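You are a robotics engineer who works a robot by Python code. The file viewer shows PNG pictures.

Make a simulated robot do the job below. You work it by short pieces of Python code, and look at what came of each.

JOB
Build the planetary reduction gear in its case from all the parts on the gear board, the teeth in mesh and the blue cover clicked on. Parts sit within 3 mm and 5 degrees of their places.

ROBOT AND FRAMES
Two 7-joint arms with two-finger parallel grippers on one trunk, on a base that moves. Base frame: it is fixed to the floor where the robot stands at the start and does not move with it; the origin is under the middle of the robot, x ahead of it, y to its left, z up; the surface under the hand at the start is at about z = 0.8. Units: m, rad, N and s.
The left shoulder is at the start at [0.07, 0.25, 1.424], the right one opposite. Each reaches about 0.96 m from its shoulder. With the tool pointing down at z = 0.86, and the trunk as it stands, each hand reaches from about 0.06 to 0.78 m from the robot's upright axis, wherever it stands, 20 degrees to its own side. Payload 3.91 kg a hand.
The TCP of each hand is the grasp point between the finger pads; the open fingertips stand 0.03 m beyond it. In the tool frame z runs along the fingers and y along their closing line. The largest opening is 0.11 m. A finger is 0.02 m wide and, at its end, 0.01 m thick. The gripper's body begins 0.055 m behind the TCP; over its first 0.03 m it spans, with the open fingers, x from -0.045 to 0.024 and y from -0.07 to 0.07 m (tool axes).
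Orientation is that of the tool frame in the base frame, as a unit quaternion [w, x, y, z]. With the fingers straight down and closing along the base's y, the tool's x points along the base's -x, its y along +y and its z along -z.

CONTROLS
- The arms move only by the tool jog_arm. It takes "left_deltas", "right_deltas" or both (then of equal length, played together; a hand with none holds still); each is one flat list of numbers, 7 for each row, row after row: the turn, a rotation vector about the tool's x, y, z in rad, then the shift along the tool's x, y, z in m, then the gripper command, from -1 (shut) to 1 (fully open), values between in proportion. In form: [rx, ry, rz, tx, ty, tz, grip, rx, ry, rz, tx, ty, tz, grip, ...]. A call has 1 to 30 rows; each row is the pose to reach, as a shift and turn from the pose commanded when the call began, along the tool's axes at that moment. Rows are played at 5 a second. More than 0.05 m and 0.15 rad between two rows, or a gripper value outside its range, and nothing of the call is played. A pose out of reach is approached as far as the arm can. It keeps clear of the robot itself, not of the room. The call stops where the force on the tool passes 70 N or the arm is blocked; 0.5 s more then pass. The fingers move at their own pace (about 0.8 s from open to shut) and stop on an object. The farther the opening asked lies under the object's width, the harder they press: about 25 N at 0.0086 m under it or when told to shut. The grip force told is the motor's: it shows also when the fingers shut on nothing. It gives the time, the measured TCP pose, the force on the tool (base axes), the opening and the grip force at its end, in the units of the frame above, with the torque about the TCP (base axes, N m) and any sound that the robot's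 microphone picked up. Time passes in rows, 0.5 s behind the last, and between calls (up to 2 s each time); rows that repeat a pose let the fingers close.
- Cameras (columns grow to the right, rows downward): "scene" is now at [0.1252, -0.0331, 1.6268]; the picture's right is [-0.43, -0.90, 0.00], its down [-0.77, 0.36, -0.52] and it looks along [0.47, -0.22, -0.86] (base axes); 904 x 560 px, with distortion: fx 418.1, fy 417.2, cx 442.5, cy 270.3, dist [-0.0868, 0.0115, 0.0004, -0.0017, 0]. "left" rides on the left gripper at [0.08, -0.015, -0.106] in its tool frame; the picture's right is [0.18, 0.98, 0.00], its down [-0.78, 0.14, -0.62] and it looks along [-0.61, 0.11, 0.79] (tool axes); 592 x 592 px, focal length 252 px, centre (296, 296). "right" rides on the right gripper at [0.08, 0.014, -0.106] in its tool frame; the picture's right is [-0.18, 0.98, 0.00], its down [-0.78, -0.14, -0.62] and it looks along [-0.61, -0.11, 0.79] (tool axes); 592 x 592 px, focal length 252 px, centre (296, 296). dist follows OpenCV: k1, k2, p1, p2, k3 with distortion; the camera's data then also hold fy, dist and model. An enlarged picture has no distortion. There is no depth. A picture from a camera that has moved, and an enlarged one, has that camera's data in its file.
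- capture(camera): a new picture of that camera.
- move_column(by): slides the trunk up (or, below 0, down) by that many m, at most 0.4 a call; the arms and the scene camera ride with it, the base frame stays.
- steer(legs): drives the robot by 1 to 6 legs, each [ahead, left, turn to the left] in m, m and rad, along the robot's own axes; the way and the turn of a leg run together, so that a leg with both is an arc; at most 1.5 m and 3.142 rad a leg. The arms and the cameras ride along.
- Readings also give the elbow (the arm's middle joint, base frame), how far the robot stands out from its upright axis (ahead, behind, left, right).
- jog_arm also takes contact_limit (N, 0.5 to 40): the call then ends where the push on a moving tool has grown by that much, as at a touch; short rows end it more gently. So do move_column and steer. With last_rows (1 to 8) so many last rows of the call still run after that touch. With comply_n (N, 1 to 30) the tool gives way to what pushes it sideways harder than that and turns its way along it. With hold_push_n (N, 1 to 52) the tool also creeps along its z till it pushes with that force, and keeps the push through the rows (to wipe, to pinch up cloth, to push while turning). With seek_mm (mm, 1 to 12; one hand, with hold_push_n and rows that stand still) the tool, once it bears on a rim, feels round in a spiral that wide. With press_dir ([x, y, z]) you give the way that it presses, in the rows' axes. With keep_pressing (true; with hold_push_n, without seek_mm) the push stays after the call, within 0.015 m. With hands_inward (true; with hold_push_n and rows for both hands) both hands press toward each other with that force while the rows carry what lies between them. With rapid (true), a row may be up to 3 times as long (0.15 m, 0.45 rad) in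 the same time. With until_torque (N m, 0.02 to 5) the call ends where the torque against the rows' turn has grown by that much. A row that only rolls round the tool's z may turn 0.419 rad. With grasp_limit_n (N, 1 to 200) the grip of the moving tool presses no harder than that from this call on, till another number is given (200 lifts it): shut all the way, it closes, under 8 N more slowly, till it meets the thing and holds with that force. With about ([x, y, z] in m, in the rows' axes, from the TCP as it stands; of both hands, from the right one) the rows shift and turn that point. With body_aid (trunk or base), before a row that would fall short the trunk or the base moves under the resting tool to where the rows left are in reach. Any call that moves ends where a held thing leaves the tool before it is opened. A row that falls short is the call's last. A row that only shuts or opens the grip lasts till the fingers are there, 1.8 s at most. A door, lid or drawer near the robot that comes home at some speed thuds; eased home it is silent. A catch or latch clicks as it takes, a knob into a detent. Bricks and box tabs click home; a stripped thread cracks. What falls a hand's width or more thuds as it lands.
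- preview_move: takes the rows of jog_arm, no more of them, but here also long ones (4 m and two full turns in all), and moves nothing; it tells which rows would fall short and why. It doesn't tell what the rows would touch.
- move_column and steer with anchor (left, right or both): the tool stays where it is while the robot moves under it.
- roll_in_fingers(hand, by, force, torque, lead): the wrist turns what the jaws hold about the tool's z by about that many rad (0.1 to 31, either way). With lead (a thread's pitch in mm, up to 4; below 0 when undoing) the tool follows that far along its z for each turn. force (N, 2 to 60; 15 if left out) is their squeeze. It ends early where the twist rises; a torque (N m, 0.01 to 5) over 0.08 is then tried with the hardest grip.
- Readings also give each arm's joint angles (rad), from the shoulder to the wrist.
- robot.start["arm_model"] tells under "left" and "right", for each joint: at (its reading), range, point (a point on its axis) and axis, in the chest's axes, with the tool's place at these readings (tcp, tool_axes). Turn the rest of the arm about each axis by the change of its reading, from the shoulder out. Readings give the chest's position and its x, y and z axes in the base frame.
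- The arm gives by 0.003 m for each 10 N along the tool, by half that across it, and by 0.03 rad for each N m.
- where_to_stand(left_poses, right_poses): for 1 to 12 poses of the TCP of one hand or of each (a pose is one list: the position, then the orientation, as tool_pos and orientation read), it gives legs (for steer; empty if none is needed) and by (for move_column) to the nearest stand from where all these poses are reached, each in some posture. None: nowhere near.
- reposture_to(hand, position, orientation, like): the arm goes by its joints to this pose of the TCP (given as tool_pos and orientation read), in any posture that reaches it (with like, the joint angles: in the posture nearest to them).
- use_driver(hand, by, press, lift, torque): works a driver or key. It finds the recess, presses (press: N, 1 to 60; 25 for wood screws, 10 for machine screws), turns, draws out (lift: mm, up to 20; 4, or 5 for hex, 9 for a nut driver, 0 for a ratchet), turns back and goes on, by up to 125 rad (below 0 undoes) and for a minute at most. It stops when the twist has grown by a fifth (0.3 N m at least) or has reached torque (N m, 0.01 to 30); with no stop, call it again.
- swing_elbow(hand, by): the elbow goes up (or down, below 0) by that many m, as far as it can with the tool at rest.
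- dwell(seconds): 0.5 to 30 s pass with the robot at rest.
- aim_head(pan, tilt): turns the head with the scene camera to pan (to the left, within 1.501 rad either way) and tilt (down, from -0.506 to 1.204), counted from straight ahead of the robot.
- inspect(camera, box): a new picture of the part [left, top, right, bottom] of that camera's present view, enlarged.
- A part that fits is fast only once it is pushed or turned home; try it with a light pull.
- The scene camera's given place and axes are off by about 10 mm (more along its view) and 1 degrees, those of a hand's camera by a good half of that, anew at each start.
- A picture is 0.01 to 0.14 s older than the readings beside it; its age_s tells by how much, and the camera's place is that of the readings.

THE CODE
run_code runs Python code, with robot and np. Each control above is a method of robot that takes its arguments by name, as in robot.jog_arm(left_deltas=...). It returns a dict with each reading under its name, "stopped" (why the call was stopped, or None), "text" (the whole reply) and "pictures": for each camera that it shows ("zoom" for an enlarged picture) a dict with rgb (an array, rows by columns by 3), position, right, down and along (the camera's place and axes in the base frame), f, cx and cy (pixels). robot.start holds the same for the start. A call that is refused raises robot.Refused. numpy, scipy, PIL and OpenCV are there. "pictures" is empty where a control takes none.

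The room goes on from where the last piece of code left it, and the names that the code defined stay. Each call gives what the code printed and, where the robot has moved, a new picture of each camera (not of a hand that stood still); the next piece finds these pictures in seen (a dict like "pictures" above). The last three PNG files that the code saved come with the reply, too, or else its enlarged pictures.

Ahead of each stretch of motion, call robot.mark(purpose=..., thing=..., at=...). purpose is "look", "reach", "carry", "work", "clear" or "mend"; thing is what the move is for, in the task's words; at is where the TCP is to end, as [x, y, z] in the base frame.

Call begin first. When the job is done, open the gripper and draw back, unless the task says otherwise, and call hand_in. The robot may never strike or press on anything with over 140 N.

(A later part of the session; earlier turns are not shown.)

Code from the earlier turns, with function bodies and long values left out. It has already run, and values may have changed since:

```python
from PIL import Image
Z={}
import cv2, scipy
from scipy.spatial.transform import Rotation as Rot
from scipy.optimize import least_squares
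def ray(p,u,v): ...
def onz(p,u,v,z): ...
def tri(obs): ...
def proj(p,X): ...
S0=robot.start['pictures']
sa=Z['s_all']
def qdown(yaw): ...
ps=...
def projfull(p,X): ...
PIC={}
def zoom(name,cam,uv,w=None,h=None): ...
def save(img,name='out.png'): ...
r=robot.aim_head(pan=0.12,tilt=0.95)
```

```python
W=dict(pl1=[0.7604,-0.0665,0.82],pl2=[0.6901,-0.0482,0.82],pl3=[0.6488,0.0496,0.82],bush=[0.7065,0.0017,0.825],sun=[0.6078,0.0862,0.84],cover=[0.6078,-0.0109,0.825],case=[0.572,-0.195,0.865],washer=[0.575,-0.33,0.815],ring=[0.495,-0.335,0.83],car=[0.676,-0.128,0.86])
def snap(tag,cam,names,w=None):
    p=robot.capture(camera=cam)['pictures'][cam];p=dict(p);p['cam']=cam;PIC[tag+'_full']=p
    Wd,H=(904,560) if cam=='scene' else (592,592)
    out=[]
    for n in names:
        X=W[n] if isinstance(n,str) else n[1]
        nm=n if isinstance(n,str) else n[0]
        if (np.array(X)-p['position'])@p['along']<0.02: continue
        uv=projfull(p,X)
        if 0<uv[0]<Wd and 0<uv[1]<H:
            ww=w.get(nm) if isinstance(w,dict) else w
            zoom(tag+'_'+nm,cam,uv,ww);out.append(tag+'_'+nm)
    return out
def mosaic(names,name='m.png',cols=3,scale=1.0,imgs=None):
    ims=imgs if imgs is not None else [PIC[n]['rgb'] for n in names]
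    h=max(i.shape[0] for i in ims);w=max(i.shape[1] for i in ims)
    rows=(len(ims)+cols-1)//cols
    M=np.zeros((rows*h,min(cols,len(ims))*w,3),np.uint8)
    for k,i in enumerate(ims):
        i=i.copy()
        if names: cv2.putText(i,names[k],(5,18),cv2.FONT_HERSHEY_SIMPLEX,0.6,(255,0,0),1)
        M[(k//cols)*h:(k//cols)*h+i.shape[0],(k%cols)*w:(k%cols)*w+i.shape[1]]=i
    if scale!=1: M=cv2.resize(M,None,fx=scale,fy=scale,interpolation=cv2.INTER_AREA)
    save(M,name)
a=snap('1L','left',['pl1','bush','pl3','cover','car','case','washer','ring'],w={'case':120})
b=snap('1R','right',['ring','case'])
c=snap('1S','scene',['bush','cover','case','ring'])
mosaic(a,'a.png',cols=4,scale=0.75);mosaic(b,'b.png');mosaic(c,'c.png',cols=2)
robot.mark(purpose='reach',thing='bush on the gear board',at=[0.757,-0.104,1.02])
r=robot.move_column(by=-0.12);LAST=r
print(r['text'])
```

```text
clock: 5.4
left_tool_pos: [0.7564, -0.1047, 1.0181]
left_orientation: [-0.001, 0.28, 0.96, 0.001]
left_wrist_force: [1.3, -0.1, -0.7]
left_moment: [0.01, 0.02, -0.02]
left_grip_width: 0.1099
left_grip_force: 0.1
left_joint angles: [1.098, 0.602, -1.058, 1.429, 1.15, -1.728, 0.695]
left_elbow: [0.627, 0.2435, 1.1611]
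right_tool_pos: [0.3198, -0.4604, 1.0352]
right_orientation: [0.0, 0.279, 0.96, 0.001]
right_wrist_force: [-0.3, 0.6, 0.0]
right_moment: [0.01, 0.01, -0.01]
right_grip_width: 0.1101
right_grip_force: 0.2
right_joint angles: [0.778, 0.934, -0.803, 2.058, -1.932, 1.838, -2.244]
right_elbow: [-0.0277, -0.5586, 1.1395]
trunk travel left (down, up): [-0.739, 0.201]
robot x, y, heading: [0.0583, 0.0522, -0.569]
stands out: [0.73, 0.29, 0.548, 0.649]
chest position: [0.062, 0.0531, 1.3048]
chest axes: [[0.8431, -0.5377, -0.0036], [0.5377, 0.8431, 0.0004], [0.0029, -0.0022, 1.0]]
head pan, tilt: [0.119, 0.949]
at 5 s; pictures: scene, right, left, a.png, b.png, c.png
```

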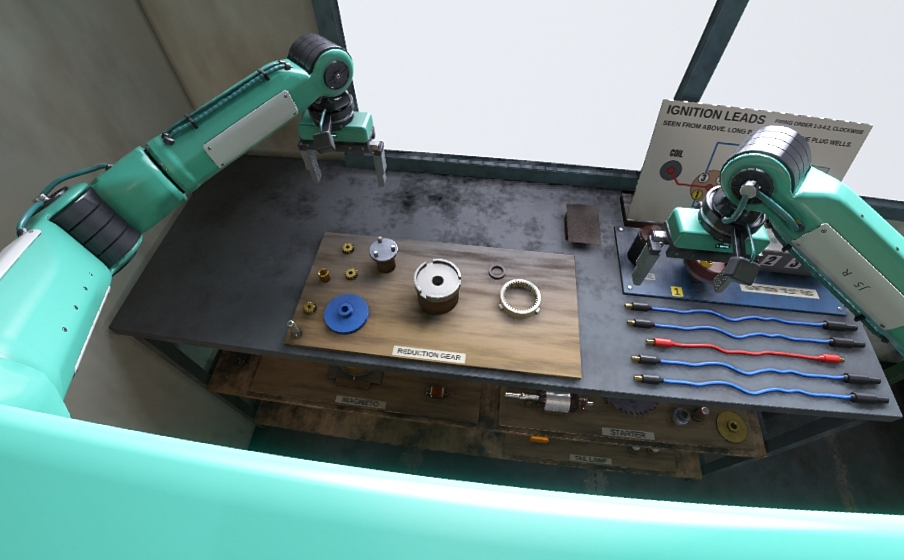

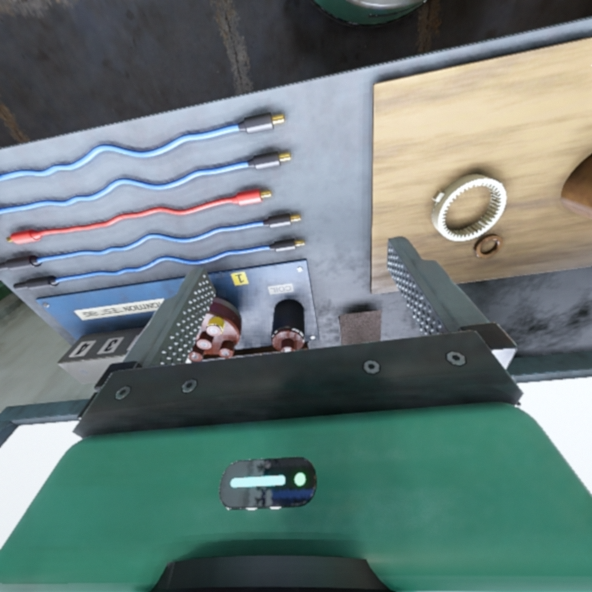

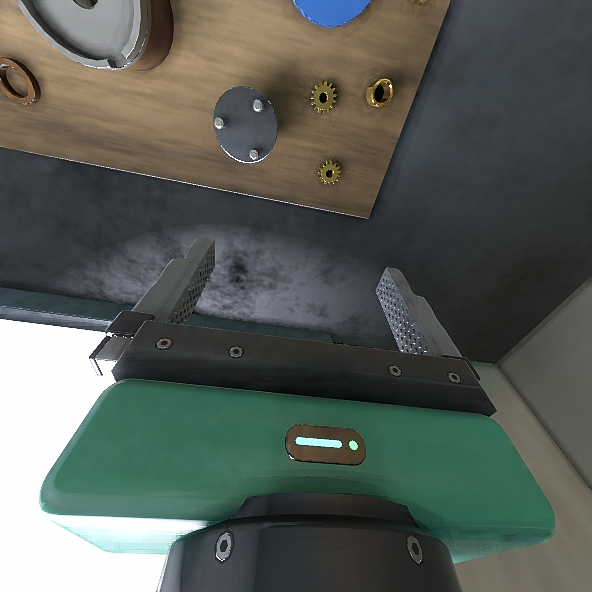

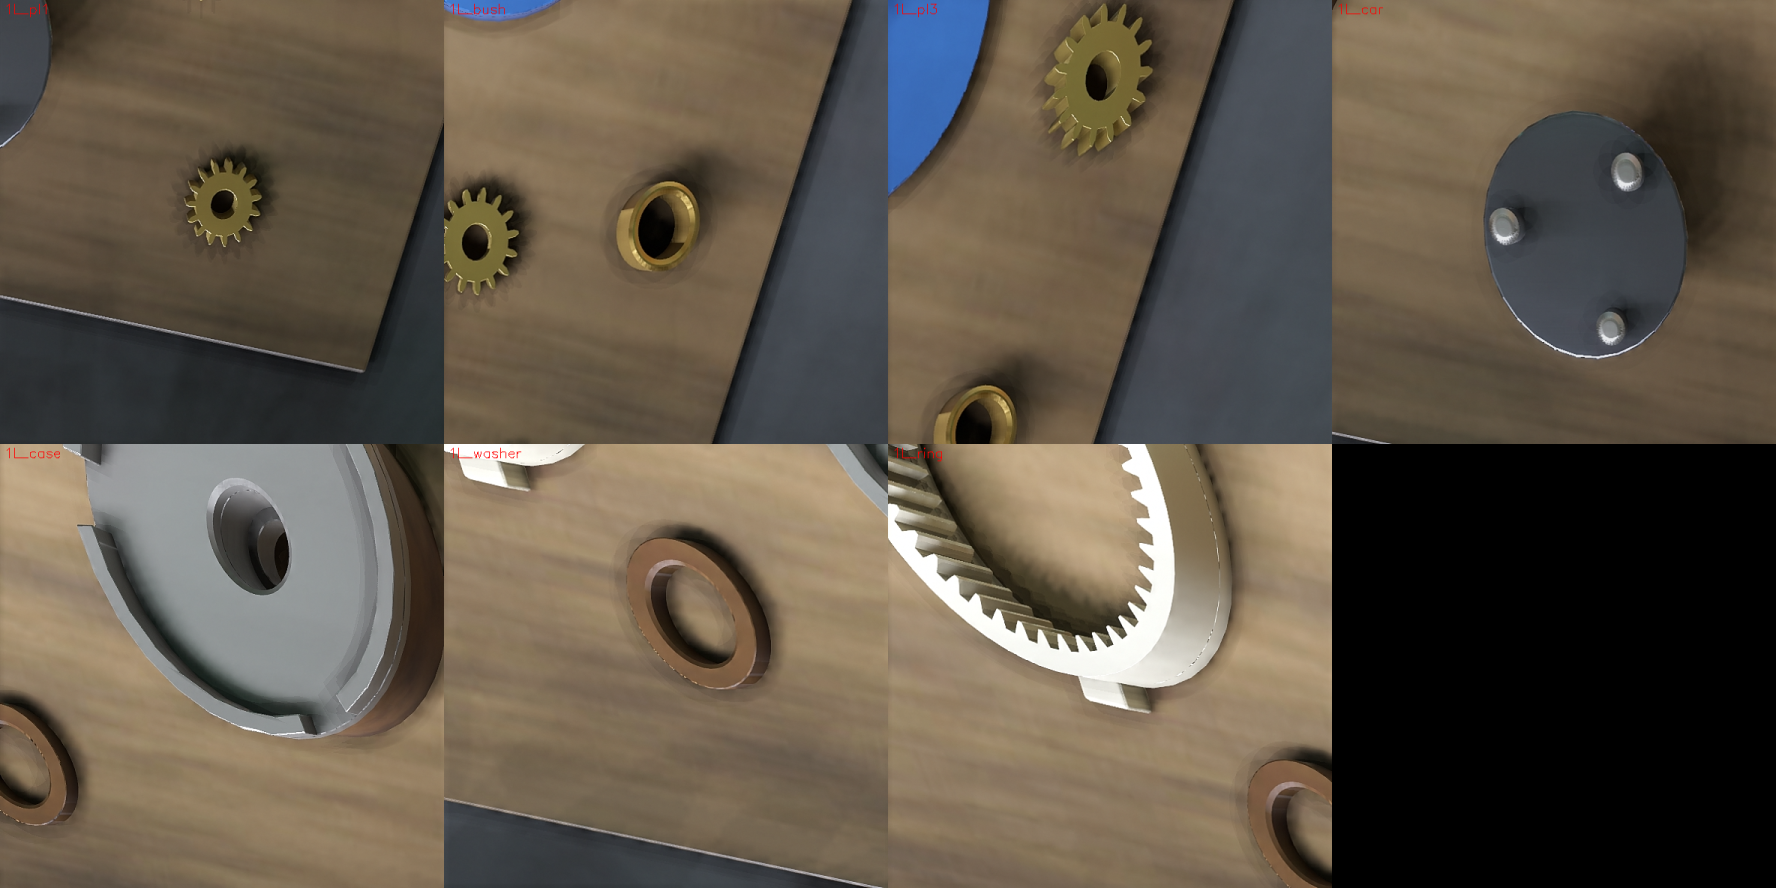

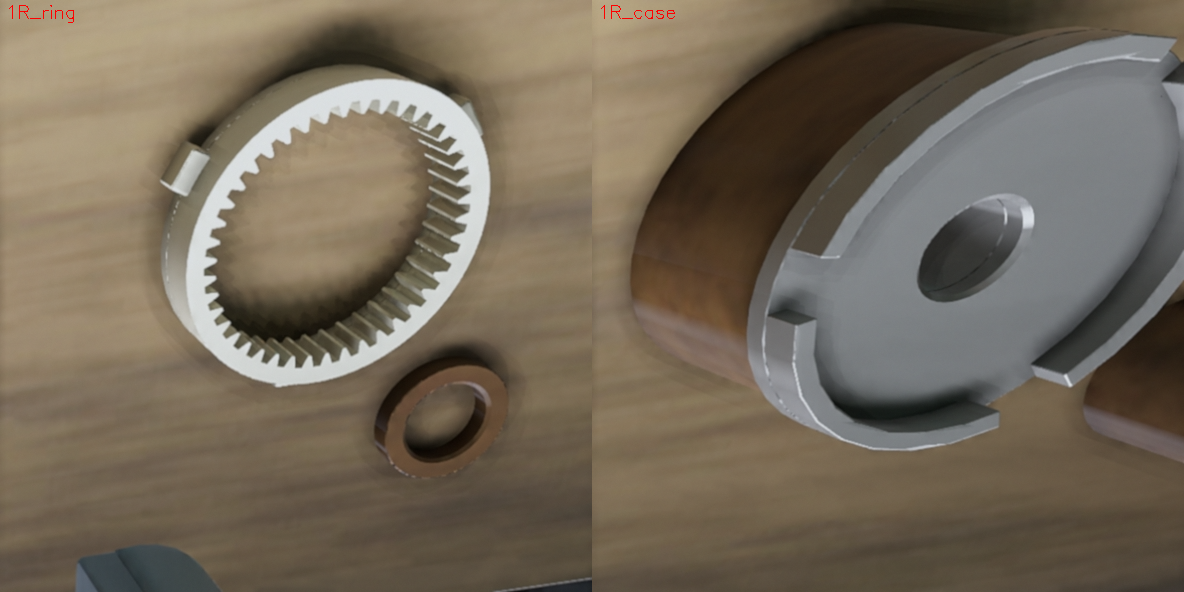

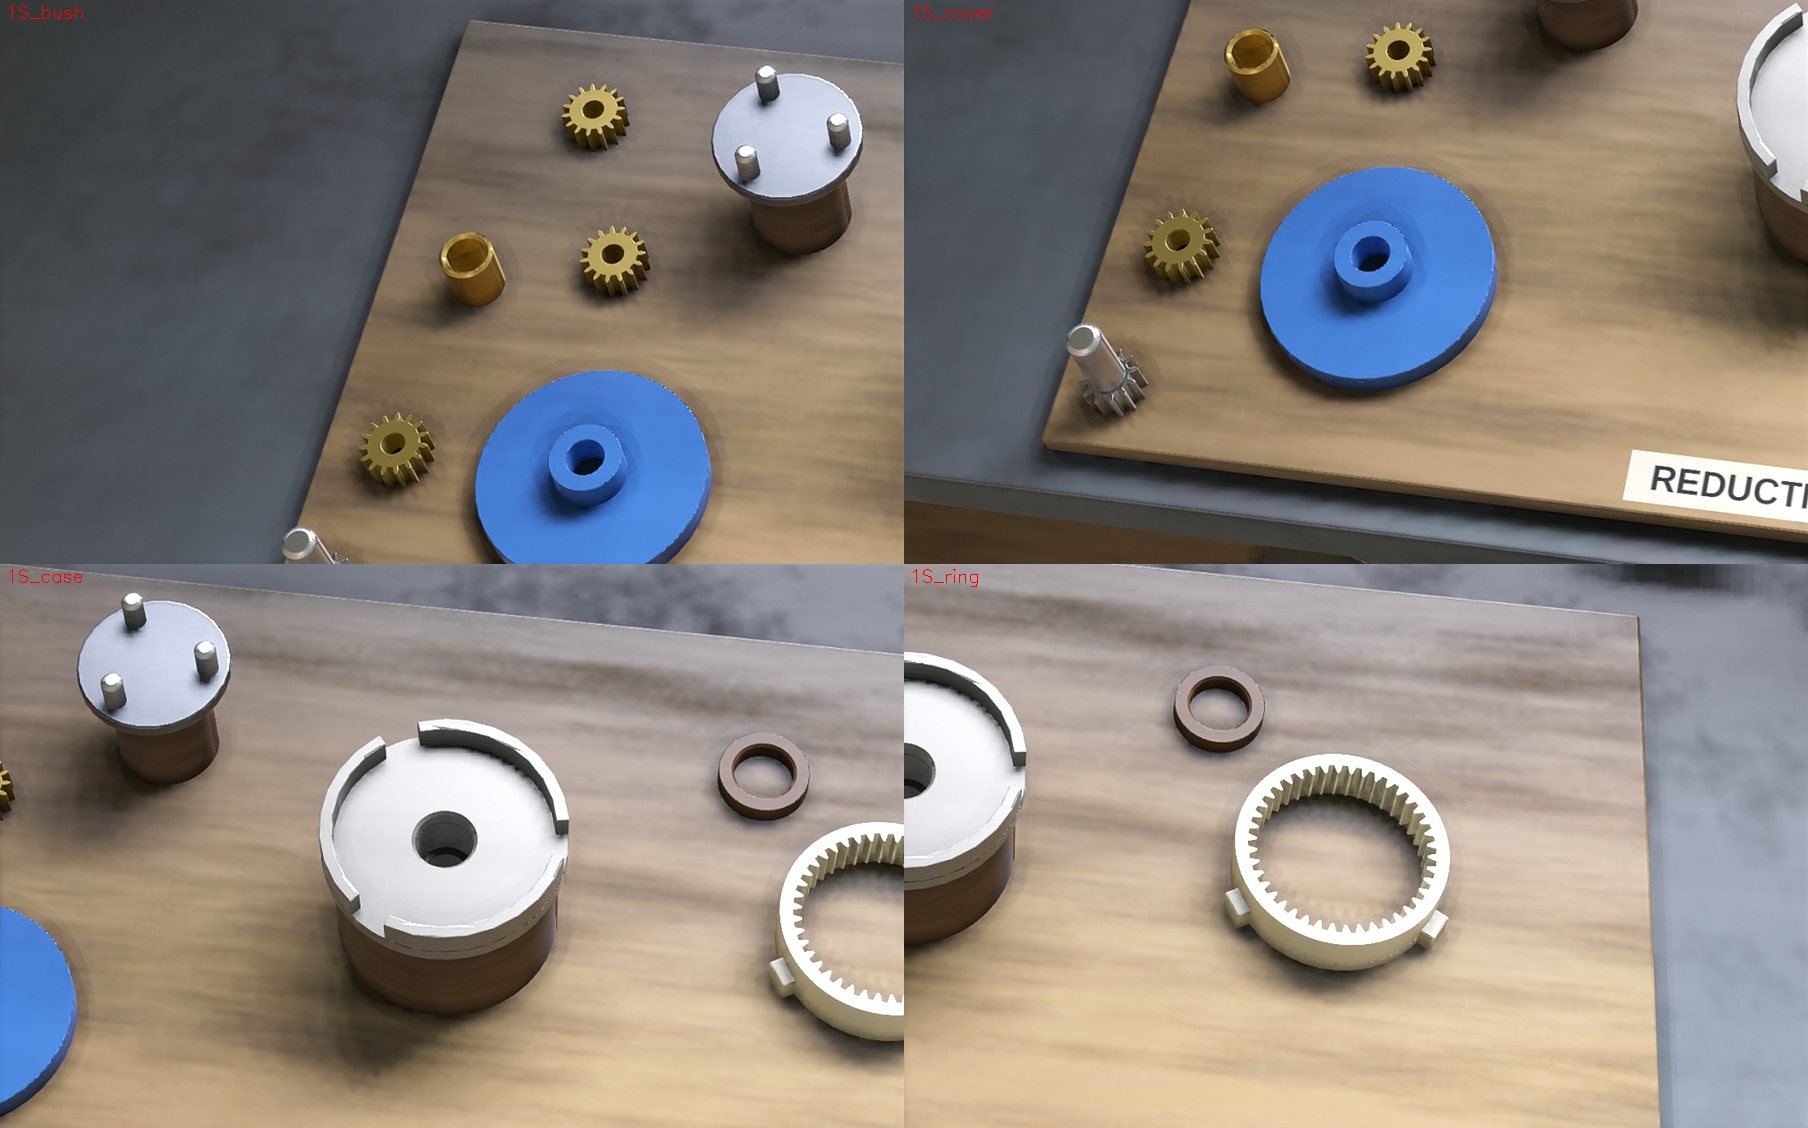

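```python
W['fl']=[0.834,-0.037,0.808]
a=snap('2L','left',['pl1','pl2','bush','car','washer','fl'])
b=snap('2R','right',['ring','washer'])
c=snap('2S','scene',['bush','cover','case','ring'])
zoom('fingL_a','left',(195,265));zoom('fingL_b','left',(400,295));zoom('fingR_a','right',(195,295));zoom('fingR_b','right',(405,265))
mosaic(a,'a.png',cols=3);mosaic(b+['fingL_a','fingL_b','fingR_a','fingR_b'],'b.png');mosaic(c,'c.png',cols=2)
```

```text
at 5 s; pictures: a.png, b.png, c.png
```

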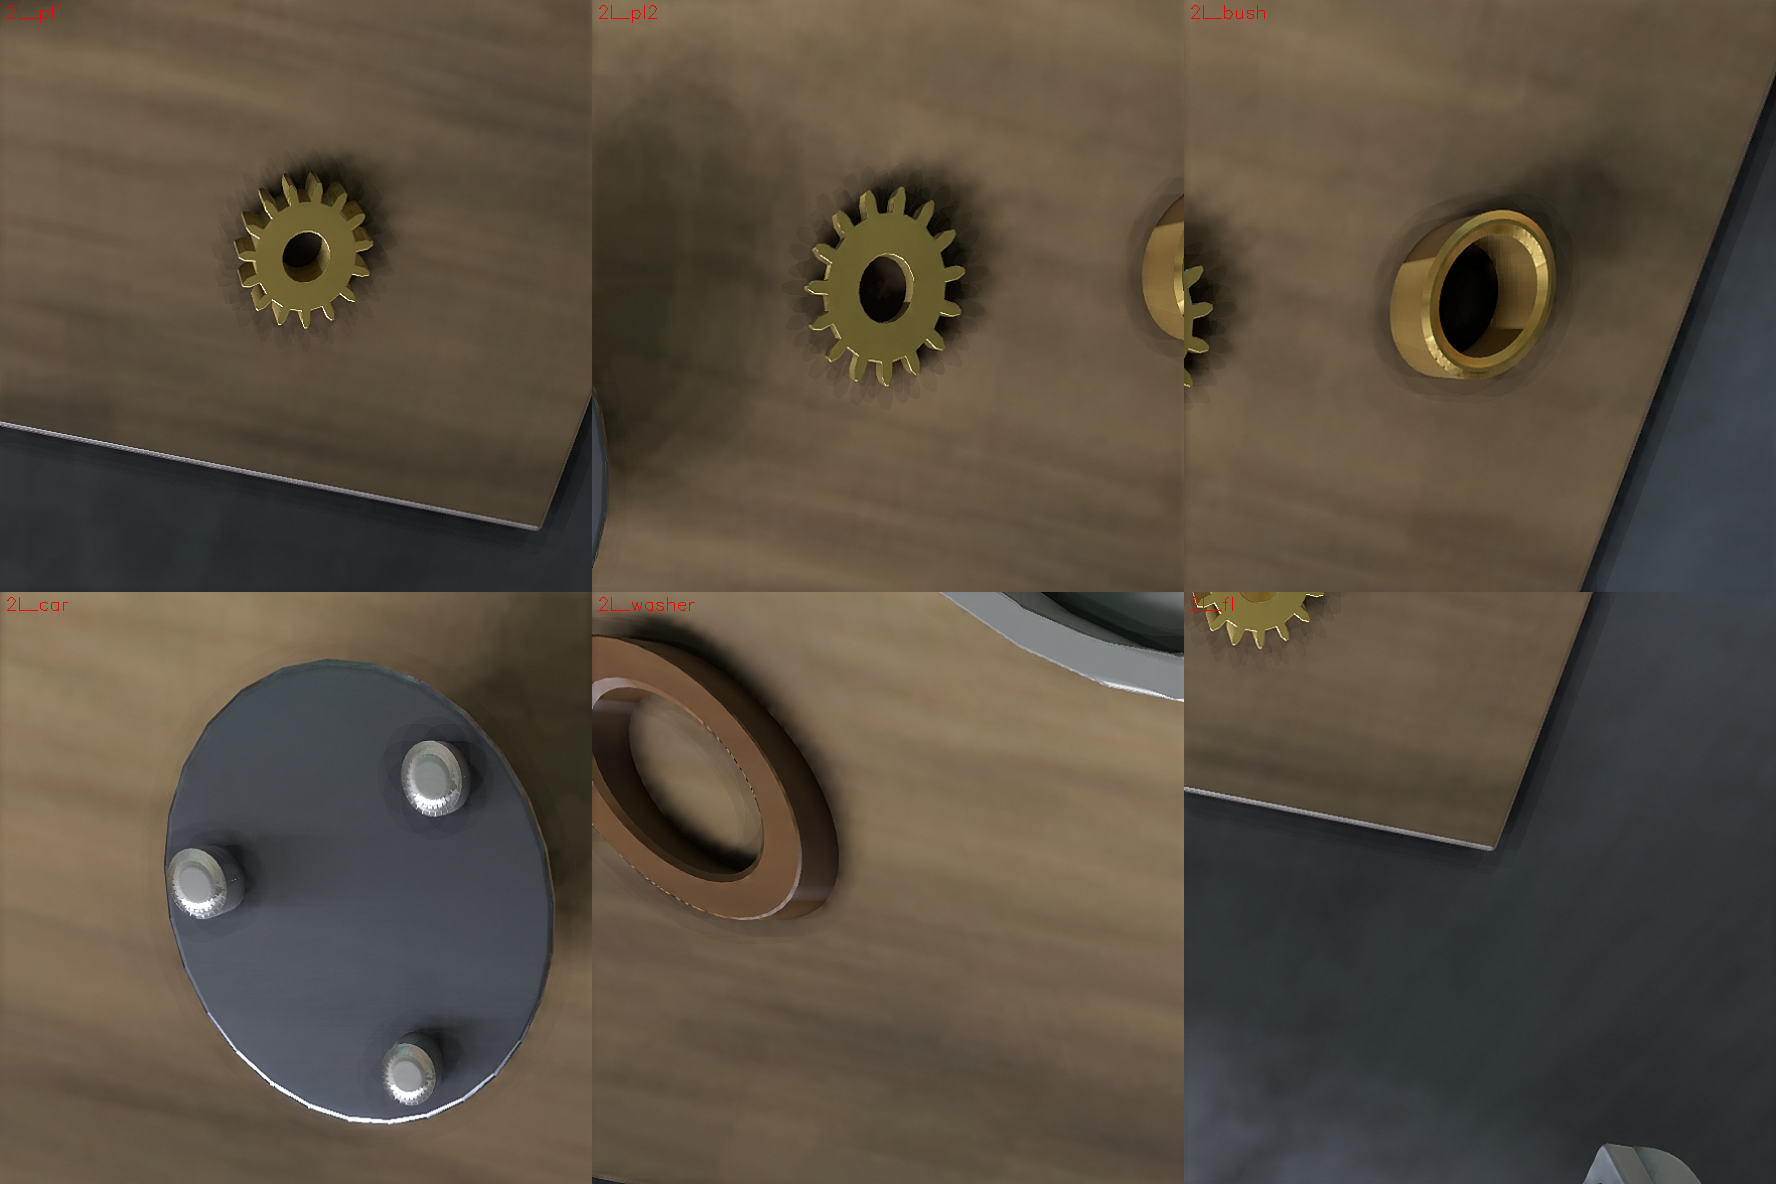

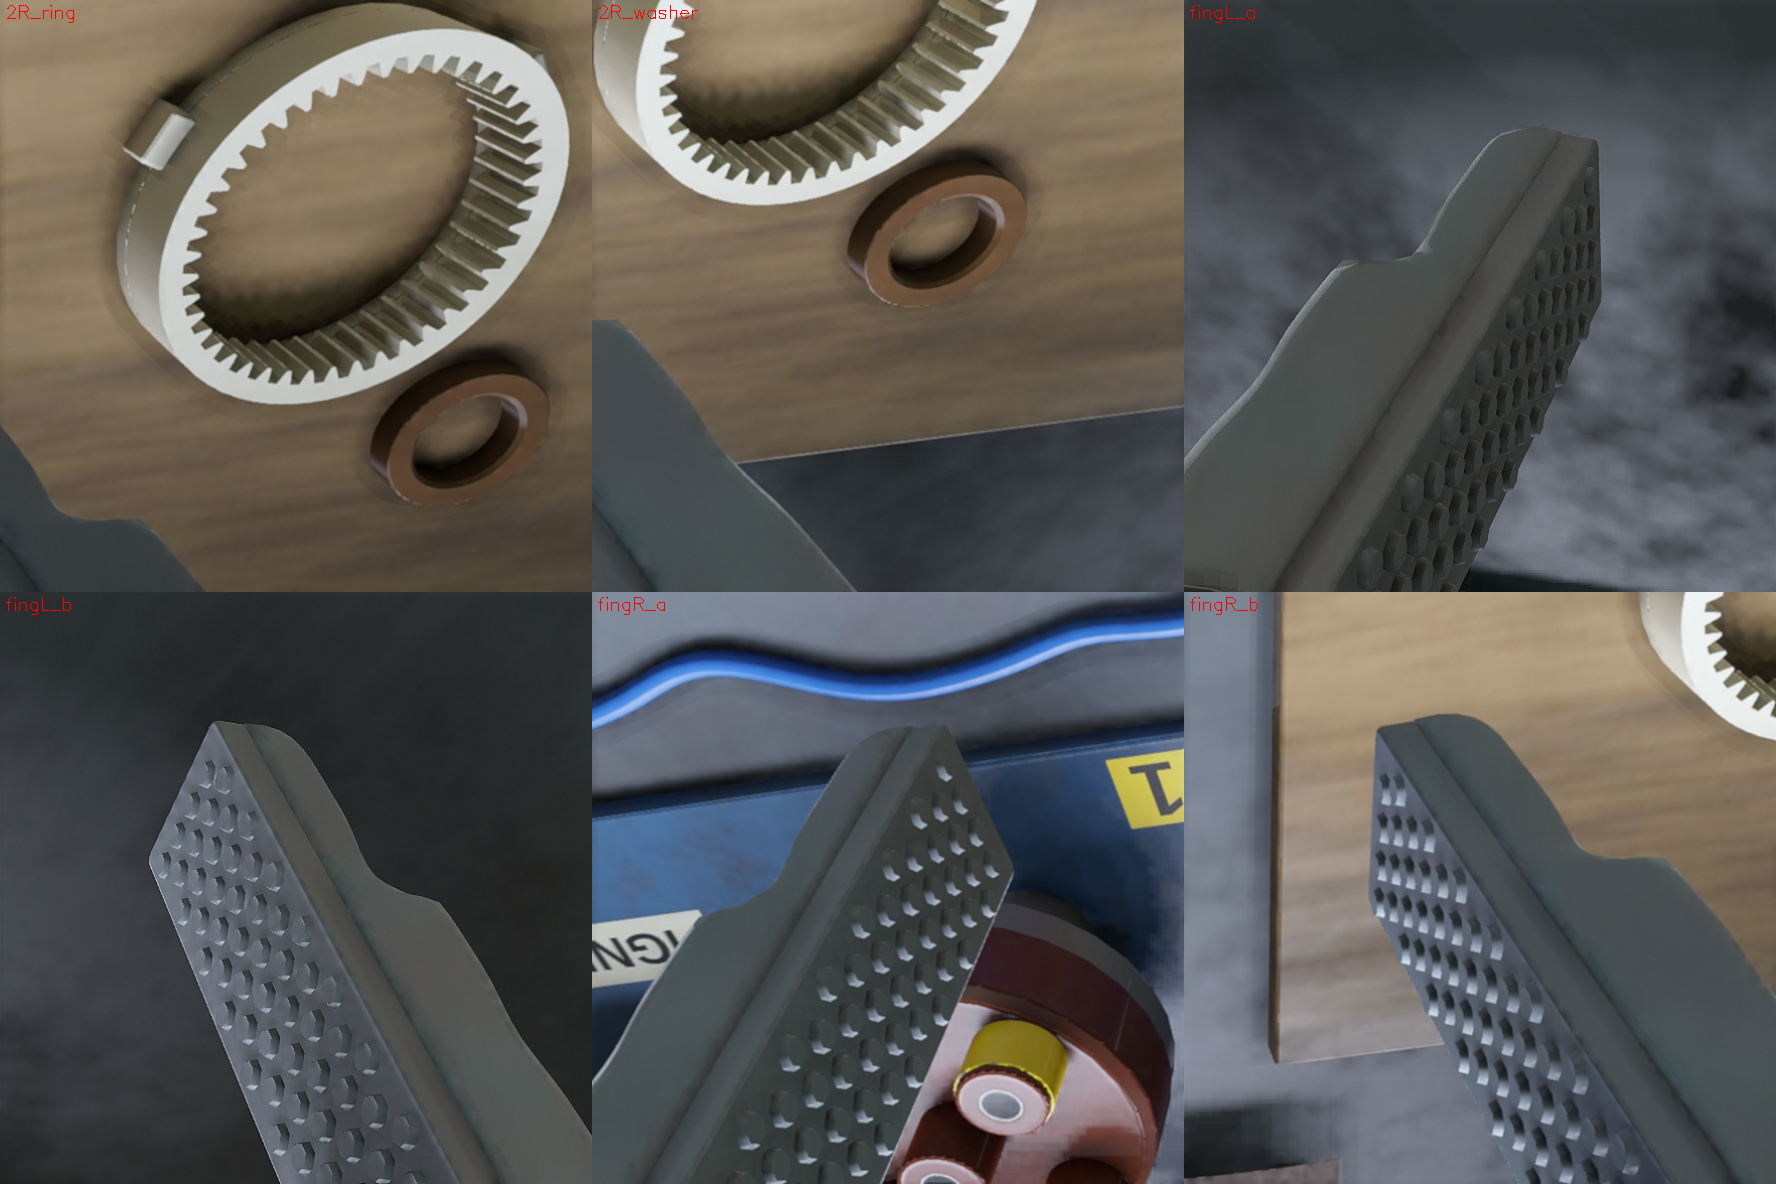

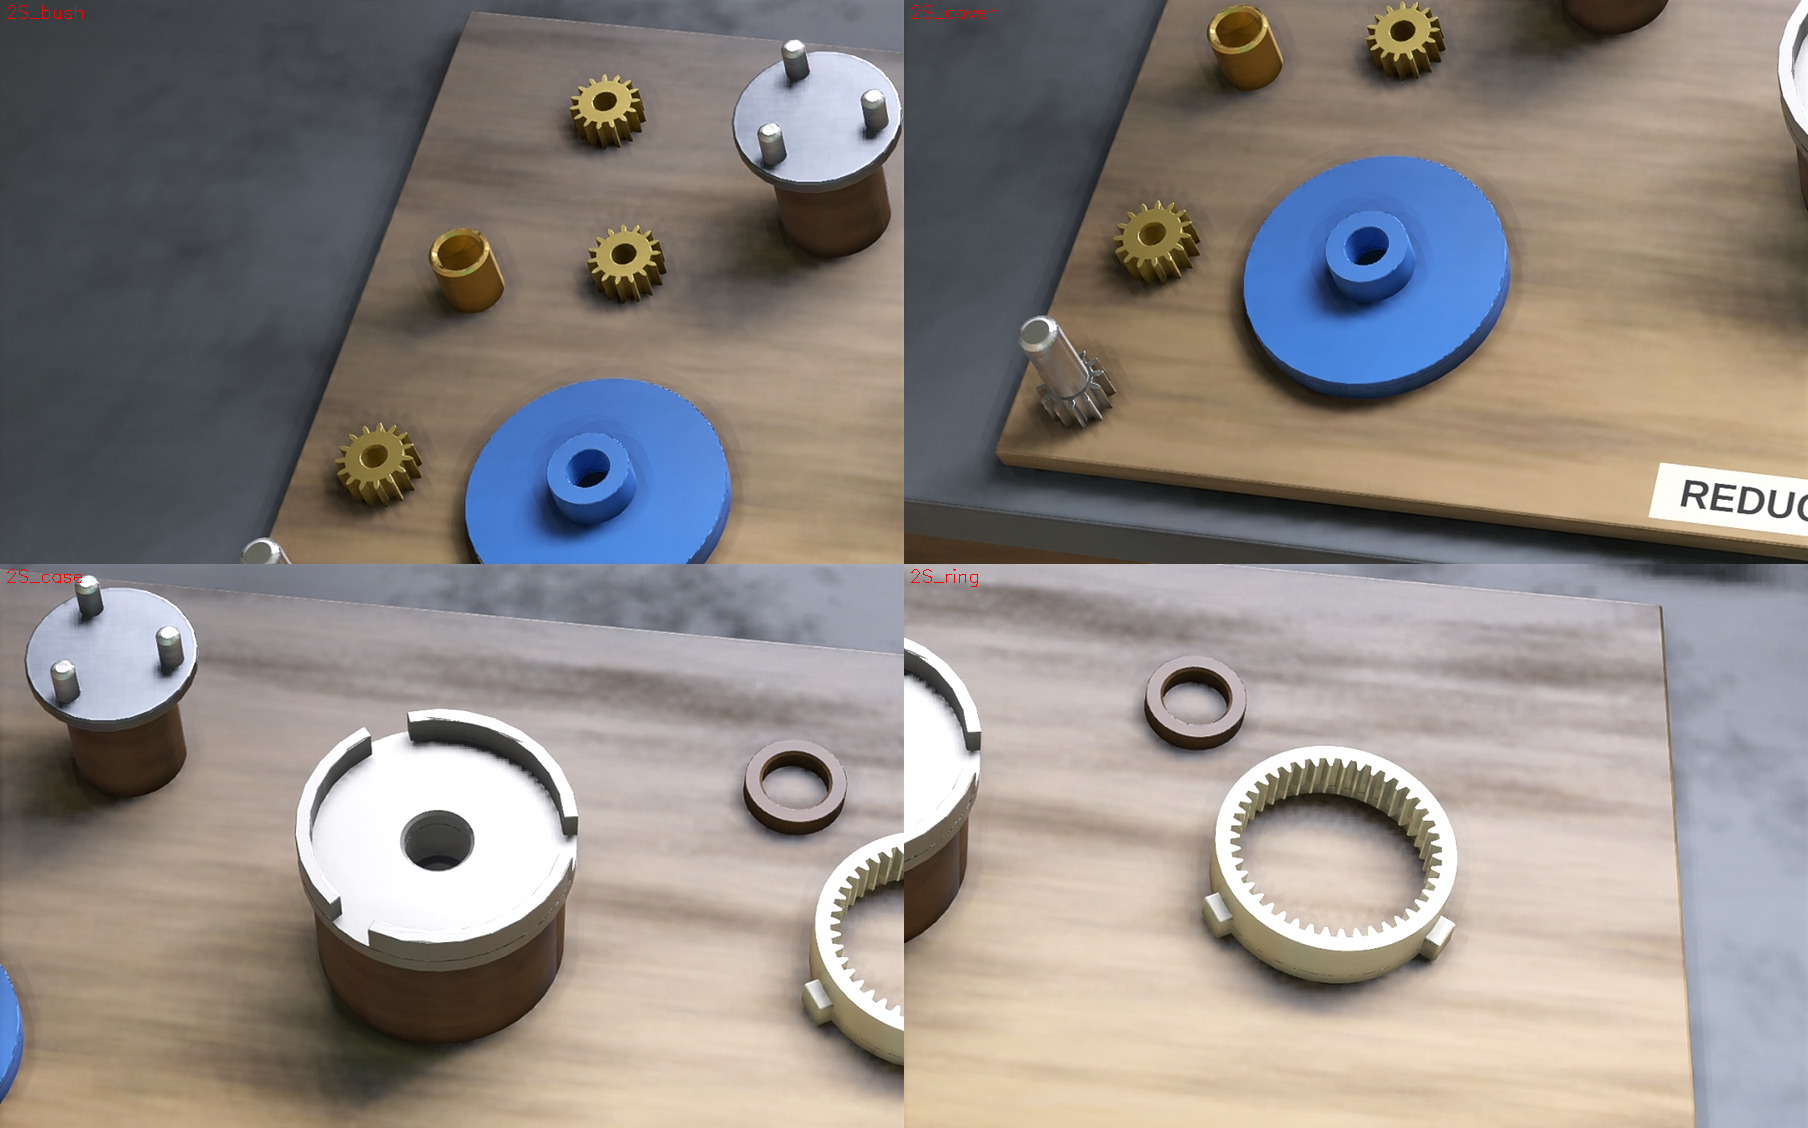

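```python
for k,c in dict(s_all='scene',s_left='scene',s_right='scene',l_a='left',r_a='right',r_b='right').items():
    Z[k]=dict(Z[k]);Z[k]['cam']=c;PIC['0'+c[0].upper()+'_'+k]=Z[k]
OBS=[]
def ob(pic,sig=1.5,sc=1.0,**kw):
    for n,(u,v) in kw.items(): OBS.append((pic,n,u/sc,v/sc,sig))
ob('2L_pl1',pl1=(306,256),fl=(539,528));ob('2L_pl2',pl2=(294.5,288));ob('2L_bush',bush=(306,292))
ob('2L_car',pinA=(431,185),pinC=(195,290),pinB=(407,483));ob('2L_washer',sig=6,washer=(86,189))
ob('2R_ring',sig=6,ring=(364,218));ob('2R_ring',washer=(468,439))
ob('2S_bush',pl1=(605,101),pl2=(624,254),bush=(459,250),pl3=(373,456),cover=(588,468),pinA=(769,131),pinB=(793,47),pinC=(873,97),fl=(471,13))
ob('2S_cover',sun=(134,330),nl=(92,452));ob('2S_case',case=(437.5,276),washer=(795,216));ob('2S_ring',sig=3,ring=(432,282),fr=(757,42))
ob('1S_bush',pl1=(593,109),pl2=(612,254),bush=(468,254),pl3=(392,443),cover=(585,457),pinA=(746,153),pinB=(765,73),pinC=(837,121),fl=(470,21))
ob('1S_cover',sun=(179,338),nl=(139,438));ob('1S_case',case=(444.5,275),washer=(764,206));ob('1S_ring',sig=3,ring=(438,284),fr=(734,53))
ob('1L_pl1',sc=.75,pl1=(223.5,204),fl=(364,371));ob('1L_bush',sc=.75,bush=(220,224),pl2=(33,241));ob('1L_pl3',sc=.75,pl3=(215,75))
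ob('1L_car',sc=.75,pinA=(295,171),pinC=(171,226),pinB=(278,328));ob('1L_case',sc=.75,sig=2.5,case=(248.5,93));ob('1L_washer',sc=.75,sig=2.5,washer=(247,170))
ob('1R_ring',sig=5,ring=(338,233));ob('1R_ring',washer=(447,421));ob('1R_case',sig=2,case=(383,247))
ob('0L_pl',pl2=(181.5,175),bush=(390,303),pl1=(195,452));ob('0L_sun',sun=(347,198),pl3=(256,394),nl=(563,209))
ob('0R_case',case=(303,313.5));ob('0R_ring',sig=4,ring=(281,225));ob('0R_ring',washer=(358.5,513))
ob('0S_s_left',pl1=(453,94),pl2=(466,212),pl3=(281,365),bush=(343,211),sun=(198,439),cover=(439,377),nl=(170,527),fl=(351,22),pinA=(574,126),pinB=(592,61),pinC=(652,101))
ob('0S_s_right',case=(217,264),washer=(572,202));ob('0S_s_right',sig=3,ring=(697,353))
ob('0L_l_a',cover=(285,157),pinA=(47,290),pinB=(33,356))
ob('0R_r_b',pl2=(149,398),pl3=(376,291),bush=(254,421),sun=(552,210),cover=(276,234),nl=(545,156))
# nominal camera pose in tool frame, from the start readings
def Rq(q): w,x,y,z=q;return Rot.from_quat([x,y,z,w]).as_matrix()
def camR(p):
    M=np.stack([p['right'],p['down'],p['along']],1);U,_,Vt=np.linalg.svd(M);return U@Vt
TC={}
for h in ('left','right'):
    Rs=[];ts=[]
    for rd,p in ((robot.start,robot.start['pictures'][h]),(LAST,PIC['2'+h[0].upper()+'_full'])):
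        Rt=Rq(rd[h+'_orientation']);Rs.append(Rt.T@camR(p));ts.append(Rt.T@(p['position']-np.array(rd[h+'_tool_pos'])))
    print(h,ts,'\n',Rs[0].T,'\n',Rs[1].T)
    TC[h]=(Rot.from_matrix(np.array(Rs)).mean().as_matrix(),np.mean(ts,0))
```

```text
left [array([ 0.0807, -0.0144, -0.1067]), array([ 0.0805, -0.0139, -0.1054])] 
 [[ 0.179   0.9838 -0.0022]
 [-0.7769  0.14   -0.6138]
 [-0.6036  0.1116  0.7894]] 
 [[ 0.1775  0.9841  0.0012]
 [-0.7756  0.1406 -0.6154]
 [-0.6058  0.1083  0.7882]]
right [array([ 0.0792,  0.0132, -0.1062]), array([ 0.0791,  0.014 , -0.1067])] 
 [[-0.1779  0.984  -0.0004]
 [-0.7764 -0.1406 -0.6143]
 [-0.6046 -0.109   0.789 ]] 
 [[-0.1794  0.9838  0.    ]
 [-0.7768 -0.1416 -0.6137]
 [-0.6037 -0.1101  0.7896]]
at 5 s; pictures: none, as the robot has not moved
```

```python
TC={'left':(None,np.array([0.080,-0.0145,-0.106])),'right':(None,np.array([0.0797,0.0142,-0.106]))}
def nomR(s):
    rt=np.array([0.1785*s,0.984,0]);al=np.array([-0.6045,0.1097*s,0.789]);rt/=np.linalg.norm(rt);al-=rt*(al@rt);al/=np.linalg.norm(al)
    return np.stack([rt,np.cross(al,rt),al],1)
TC['left']=(nomR(1),np.array([0.080,-0.0145,-0.106]));TC['right']=(nomR(-1),np.array([0.080,0.0145,-0.106]))
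FING=[('fingL_a',1,-1,413,139),('fingL_a',-1,-1,417,300),('fingL_b',1,1,216,128),('fingL_b',-1,1,148,270),
      ('fingR_a',1,-1,353,132),('fingR_a',-1,-1,422,281),('fingR_b',1,1,194,136),('fingR_b',-1,1,185,308)]
CAMS=['scene','left','right']
def viewof(pic): return pic.split('_')[0]
def pix(p,R,t,X):
    c=(np.asarray(X)-t)@R
    return np.stack([p['cx']+p['f']*c[...,0]/c[...,2],p['cy']+p['f']*c[...,1]/c[...,2]],-1)
def rv(v): return Rot.from_rotvec(v).as_matrix()
def BA(OBS,init=None,verbose=True):
    pts=sorted({o[1] for o in OBS});views=sorted({viewof(o[0]) for o in OBS})
    x0=[np.zeros(18),np.zeros(6*len(views)),np.zeros(3),np.array([0.0097,0.03,0.055])]
    x0.append(np.concatenate([tri([(PIC[o[0]],o[2],o[3]) for o in OBS if o[1]==n])[0] if (init is None or n not in init) else init[n] for n in pts]))
    sizes=np.cumsum([len(a) for a in x0])[:-1];x0=np.concatenate(x0)
    R0={o[0]:camR(PIC[o[0]]) for o in OBS}
    def unpack(x):
        c,v,b,fg,P=np.split(x,sizes);return c.reshape(3,6),v.reshape(-1,6),b,fg,P.reshape(-1,3)
    def pose(pic,c,v,b,Rc,Rv):
        p=PIC[pic];i=CAMS.index(p['cam']);j=views.index(viewof(pic))
        R=Rv[j]@R0[pic]@Rc[i];t=p['position']+v[j,3:]+R0[pic]@c[i,3:]
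        if pic[0]=='0':
            Rb=rv([0,0,b[2]]);R=Rb@R;t=Rb@t+np.array([b[0],b[1],0])
        return R,t
    def res(x,detail=False):
        c,v,b,fg,P=unpack(x);Rc=rv(c[:,:3]);Rv=rv(v[:,:3]);out=[]
        for pic,n,u,w,s in OBS:
            R,t=pose(pic,c,v,b,Rc,Rv);out.append((pix(PIC[pic],R,t,P[pts.index(n)])-[u,w])/s)
        for pic,sx,sy,u,w in FING:
            p=PIC[pic];i=CAMS.index(p['cam']);Rn,tn=TC[p['cam']]
            out.append((pix(p,Rn@Rc[i],tn+Rn@c[i,3:],[sx*fg[0],sy*fg[2],fg[1]])-[u,w])/3)
        if detail: return out
        out+= [(c[0]/[.015,.015,.015,.01,.01,.015]),(c[1:]/[.009,.009,.009,.005,.005,.007]).ravel(),(v/[.0015,.0015,.0015,.0005,.0005,.0005]).ravel(),b/[.003,.003,.003],(fg-[0.0097,0.03,0.055])/[.001,.0007,.0004]]
        for a,bb in (('pl1','pl2'),('pl1','pl3'),('pinA','pinB'),('pinA','pinC'),('fl','nl'),('fl','fr')):
            if a in pts and bb in pts: out.append([(P[pts.index(a),2]-P[pts.index(bb),2])/0.0002])
        return np.concatenate(out)
    s=least_squares(res,x0,x_scale=0.001,loss='soft_l1',f_scale=2)
    c,v,b,fg,P=unpack(s.x);cov=np.linalg.inv(s.jac.T@s.jac);sd=unpack(np.sqrt(np.diag(cov)))
    if verbose:
        print('cost',s.cost,len(s.fun));print('cam',c,'\nsd',sd[0],'\nbase',b,'fing',fg)
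        for n,X,e in zip(pts,P,sd[4]): print(n,X,e*1000)
        d=res(s.x,True)
        for o,e in zip(OBS+FING,d):
            if np.abs(e).max()>2: print('  big',o[:2],e)
    return dict(c=dict(zip(CAMS,c)),v=dict(zip(views,v)),b=b,fg=fg,P=dict(zip(pts,P)))
B=BA(OBS)
for k,v in B['v'].items(): print(k,v*1000)
```

```text
cost 15.79871297807075 270
cam [[-0.0081 -0.0096  0.0056  0.0082  0.0037  0.0044]
 [ 0.0039 -0.004  -0.0033 -0.0024  0.0004 -0.0063]
 [ 0.0017 -0.0014 -0.0028  0.0007 -0.0017  0.0032]] 
sd [[0.0031 0.0034 0.0021 0.0028 0.0026 0.0017]
 [0.0038 0.0024 0.0017 0.0005 0.0008 0.0013]
 [0.0035 0.0025 0.0017 0.0005 0.0007 0.0013]] 
base [ 0.0001 -0.     -0.0003] fing [0.0096 0.03   0.055 ]
bush [ 0.7    -0.0006  0.8342] [1.1069 0.6849 1.8233]
case [ 0.5632 -0.1868  0.8668] [0.9693 0.7214 1.7411]
cover [ 0.602  -0.0135  0.8335] [1.077  0.7087 1.9213]
fl [ 0.8228 -0.0347  0.8085] [1.5958 0.8048 2.1011]
fr [ 0.5285 -0.4871  0.8085] [1.5965 2.0134 2.1105]
nl [0.5978 0.1127 0.8085] [1.1706 0.7861 2.095 ]
pinA [ 0.6671 -0.1052  0.8781] [0.9393 0.6209 1.6961]
pinB [ 0.6965 -0.1245  0.8781] [0.973  0.6512 1.7011]
pinC [ 0.6651 -0.1403  0.8781] [0.9392 0.6594 1.6972]
pl1 [ 0.7493 -0.0652  0.8224] [1.229  0.733  1.8501]
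pl2 [ 0.6836 -0.0502  0.8225] [1.107  0.6836 1.8495]
pl3 [0.6436 0.047  0.8225] [1.1228 0.7132 1.8591]
ring [ 0.4824 -0.321   0.8347] [1.2291 0.919  2.25  ]
sun [0.6028 0.0832 0.8562] [1.0599 0.7154 1.9069]
washer [ 0.5614 -0.317   0.8188] [1.1253 0.8424 1.8587]
0L [-0.4445 -0.4661 -0.322   0.0886 -0.149  -0.143 ]
0R [ 0.4456 -0.353   0.4753 -0.0117  0.1381  0.0827]
0S [ 0.0784 -0.1287  0.267  -0.0727  0.0099  0.1498]
1L [ 1.6168  0.419   0.0641 -0.1129  0.3851  0.1645]
1R [-0.0603  0.6106 -0.0612 -0.0779 -0.0085 -0.0886]
1S [ 0.1235 -0.1081 -0.1686  0.0501 -0.0208 -0.0154]
2L [-1.0014 -0.1291  0.2712  0.1112 -0.2523  0.0274]
2R [-0.2367  0.1378 -0.1323  0.0056 -0.076  -0.0386]
2S [-0.0531  0.255  -0.0976  0.0197 -0.0089 -0.1378]
at 5 s; pictures: none, as the robot has not moved
```

```python
def cpose(pic,Bx=None):
    Bx=Bx or B;p=PIC[pic] if isinstance(pic,str) else pic
    c=Bx['c'][p['cam']];R0=camR(p);v=Bx['v'].get(viewof(pic),np.zeros(6)) if isinstance(pic,str) else np.zeros(6)
    R=rv(v[:3])@R0@rv(c[:3]);t=p['position']+v[3:]+R0@c[3:]
    if isinstance(pic,str) and pic[:2] in('0L','0R','0S'):
        b=Bx['b'];Rb=rv([0,0,b[2]]);R=Rb@R;t=Rb@t+np.array([b[0],b[1],0])
    return R,t
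def cproj(pic,X):
    R,t=cpose(pic);return pix(PIC[pic],R,t,X)
def cray(pic,u,v):
    R,t=cpose(pic);p=PIC[pic];d=R@np.array([(u-p['cx'])/p['f'],(v-p['cy'])/p['f'],1]);return t,d/np.linalg.norm(d)
def conz(pic,u,v,z):
    o,d=cray(pic,u,v);return o+d*(z-o[2])/d[2]
def ctri(obs):
    A=np.zeros((3,3));b=np.zeros(3);R=[]
    for p,u,v in obs:
        o,d=cray(p,u,v);M=np.eye(3)-np.outer(d,d);A+=M;b+=M@o;R.append((o,M))
    X=np.linalg.solve(A,b)
    return X,[round(float(1000*np.linalg.norm(M@(X-o))),2) for o,M in R]
def rect(pic,C,half,n=590,circles=(),grid=None,gain=1.0):
    # top view: image right = +x, image up = +y
    s=np.linspace(-half,half,n);X,Y=np.meshgrid(s,-s)
    P=np.stack([C[0]+X,C[1]+Y,np.full_like(X,C[2])],-1)
    uv=cproj(pic,P).astype(np.float32)
    im=cv2.remap(PIC[pic]['rgb'],uv[...,0]-0.5,uv[...,1]-0.5,cv2.INTER_CUBIC)
    if gain!=1: im=np.clip(im.astype(float)*gain,0,255).astype(np.uint8)
    k=(n-1)/2/half
    for r_ in circles:
        for a in np.arange(0,360,6):
            cv2.circle(im,(int(round(16*((n-1)/2+k*r_*np.cos(np.radians(a))))),int(round(16*((n-1)/2-k*r_*np.sin(np.radians(a)))))),12,(255,0,0),-1,cv2.LINE_AA,4)
    cv2.drawMarker(im,(n//2,n//2),(0,255,0),cv2.MARKER_CROSS,10,1)
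    cv2.putText(im,f'{pic} {k/1000:.2f}px/mm z={C[2]:.4f}',(5,18),cv2.FONT_HERSHEY_SIMPLEX,0.55,(255,0,0),1)
    return im
P=B['P'];car=(P['pinA']+P['pinB']+P['pinC'])/3
ims=[rect('2S_case',P['case']+[0,0,0.008],0.05,circles=[0.038,0.043]),rect('0R_case',P['case']+[0,0,0.008],0.05,circles=[0.038,0.043]),rect('1R_case',P['case']+[0,0,0.008],0.05,circles=[0.038,0.043]),
rect('2S_ring',P['ring'],0.05,circles=[0.030,0.0375]),rect('0R_ring',P['ring'],0.05,circles=[0.030,0.0375]),rect('2R_ring',P['ring'],0.05,circles=[0.030,0.0375])]
mosaic(None,'a.png',imgs=ims)
ims=[rect('2L_bush',P['bush'],0.0148,circles=[0.008,0.010]),rect('1L_washer',P['washer'],0.0197,circles=[0.0105,0.016]),rect('1L_case',P['case'],0.0148,circles=[0.010]),
rect('2L_pl2',P['pl2'],0.0148,circles=[0.004,0.01275]),rect('2L_car',car-[0,0,0.011],0.0295,circles=[0.028,0.02025]),rect('2S_bush',car-[0,0,0.011],0.0295,circles=[0.028,0.02025])]
mosaic(None,'b.png',imgs=ims)
print(car)
```

```text
[ 0.6763 -0.1233  0.8781]
at 5 s; pictures: a.png, b.png
```

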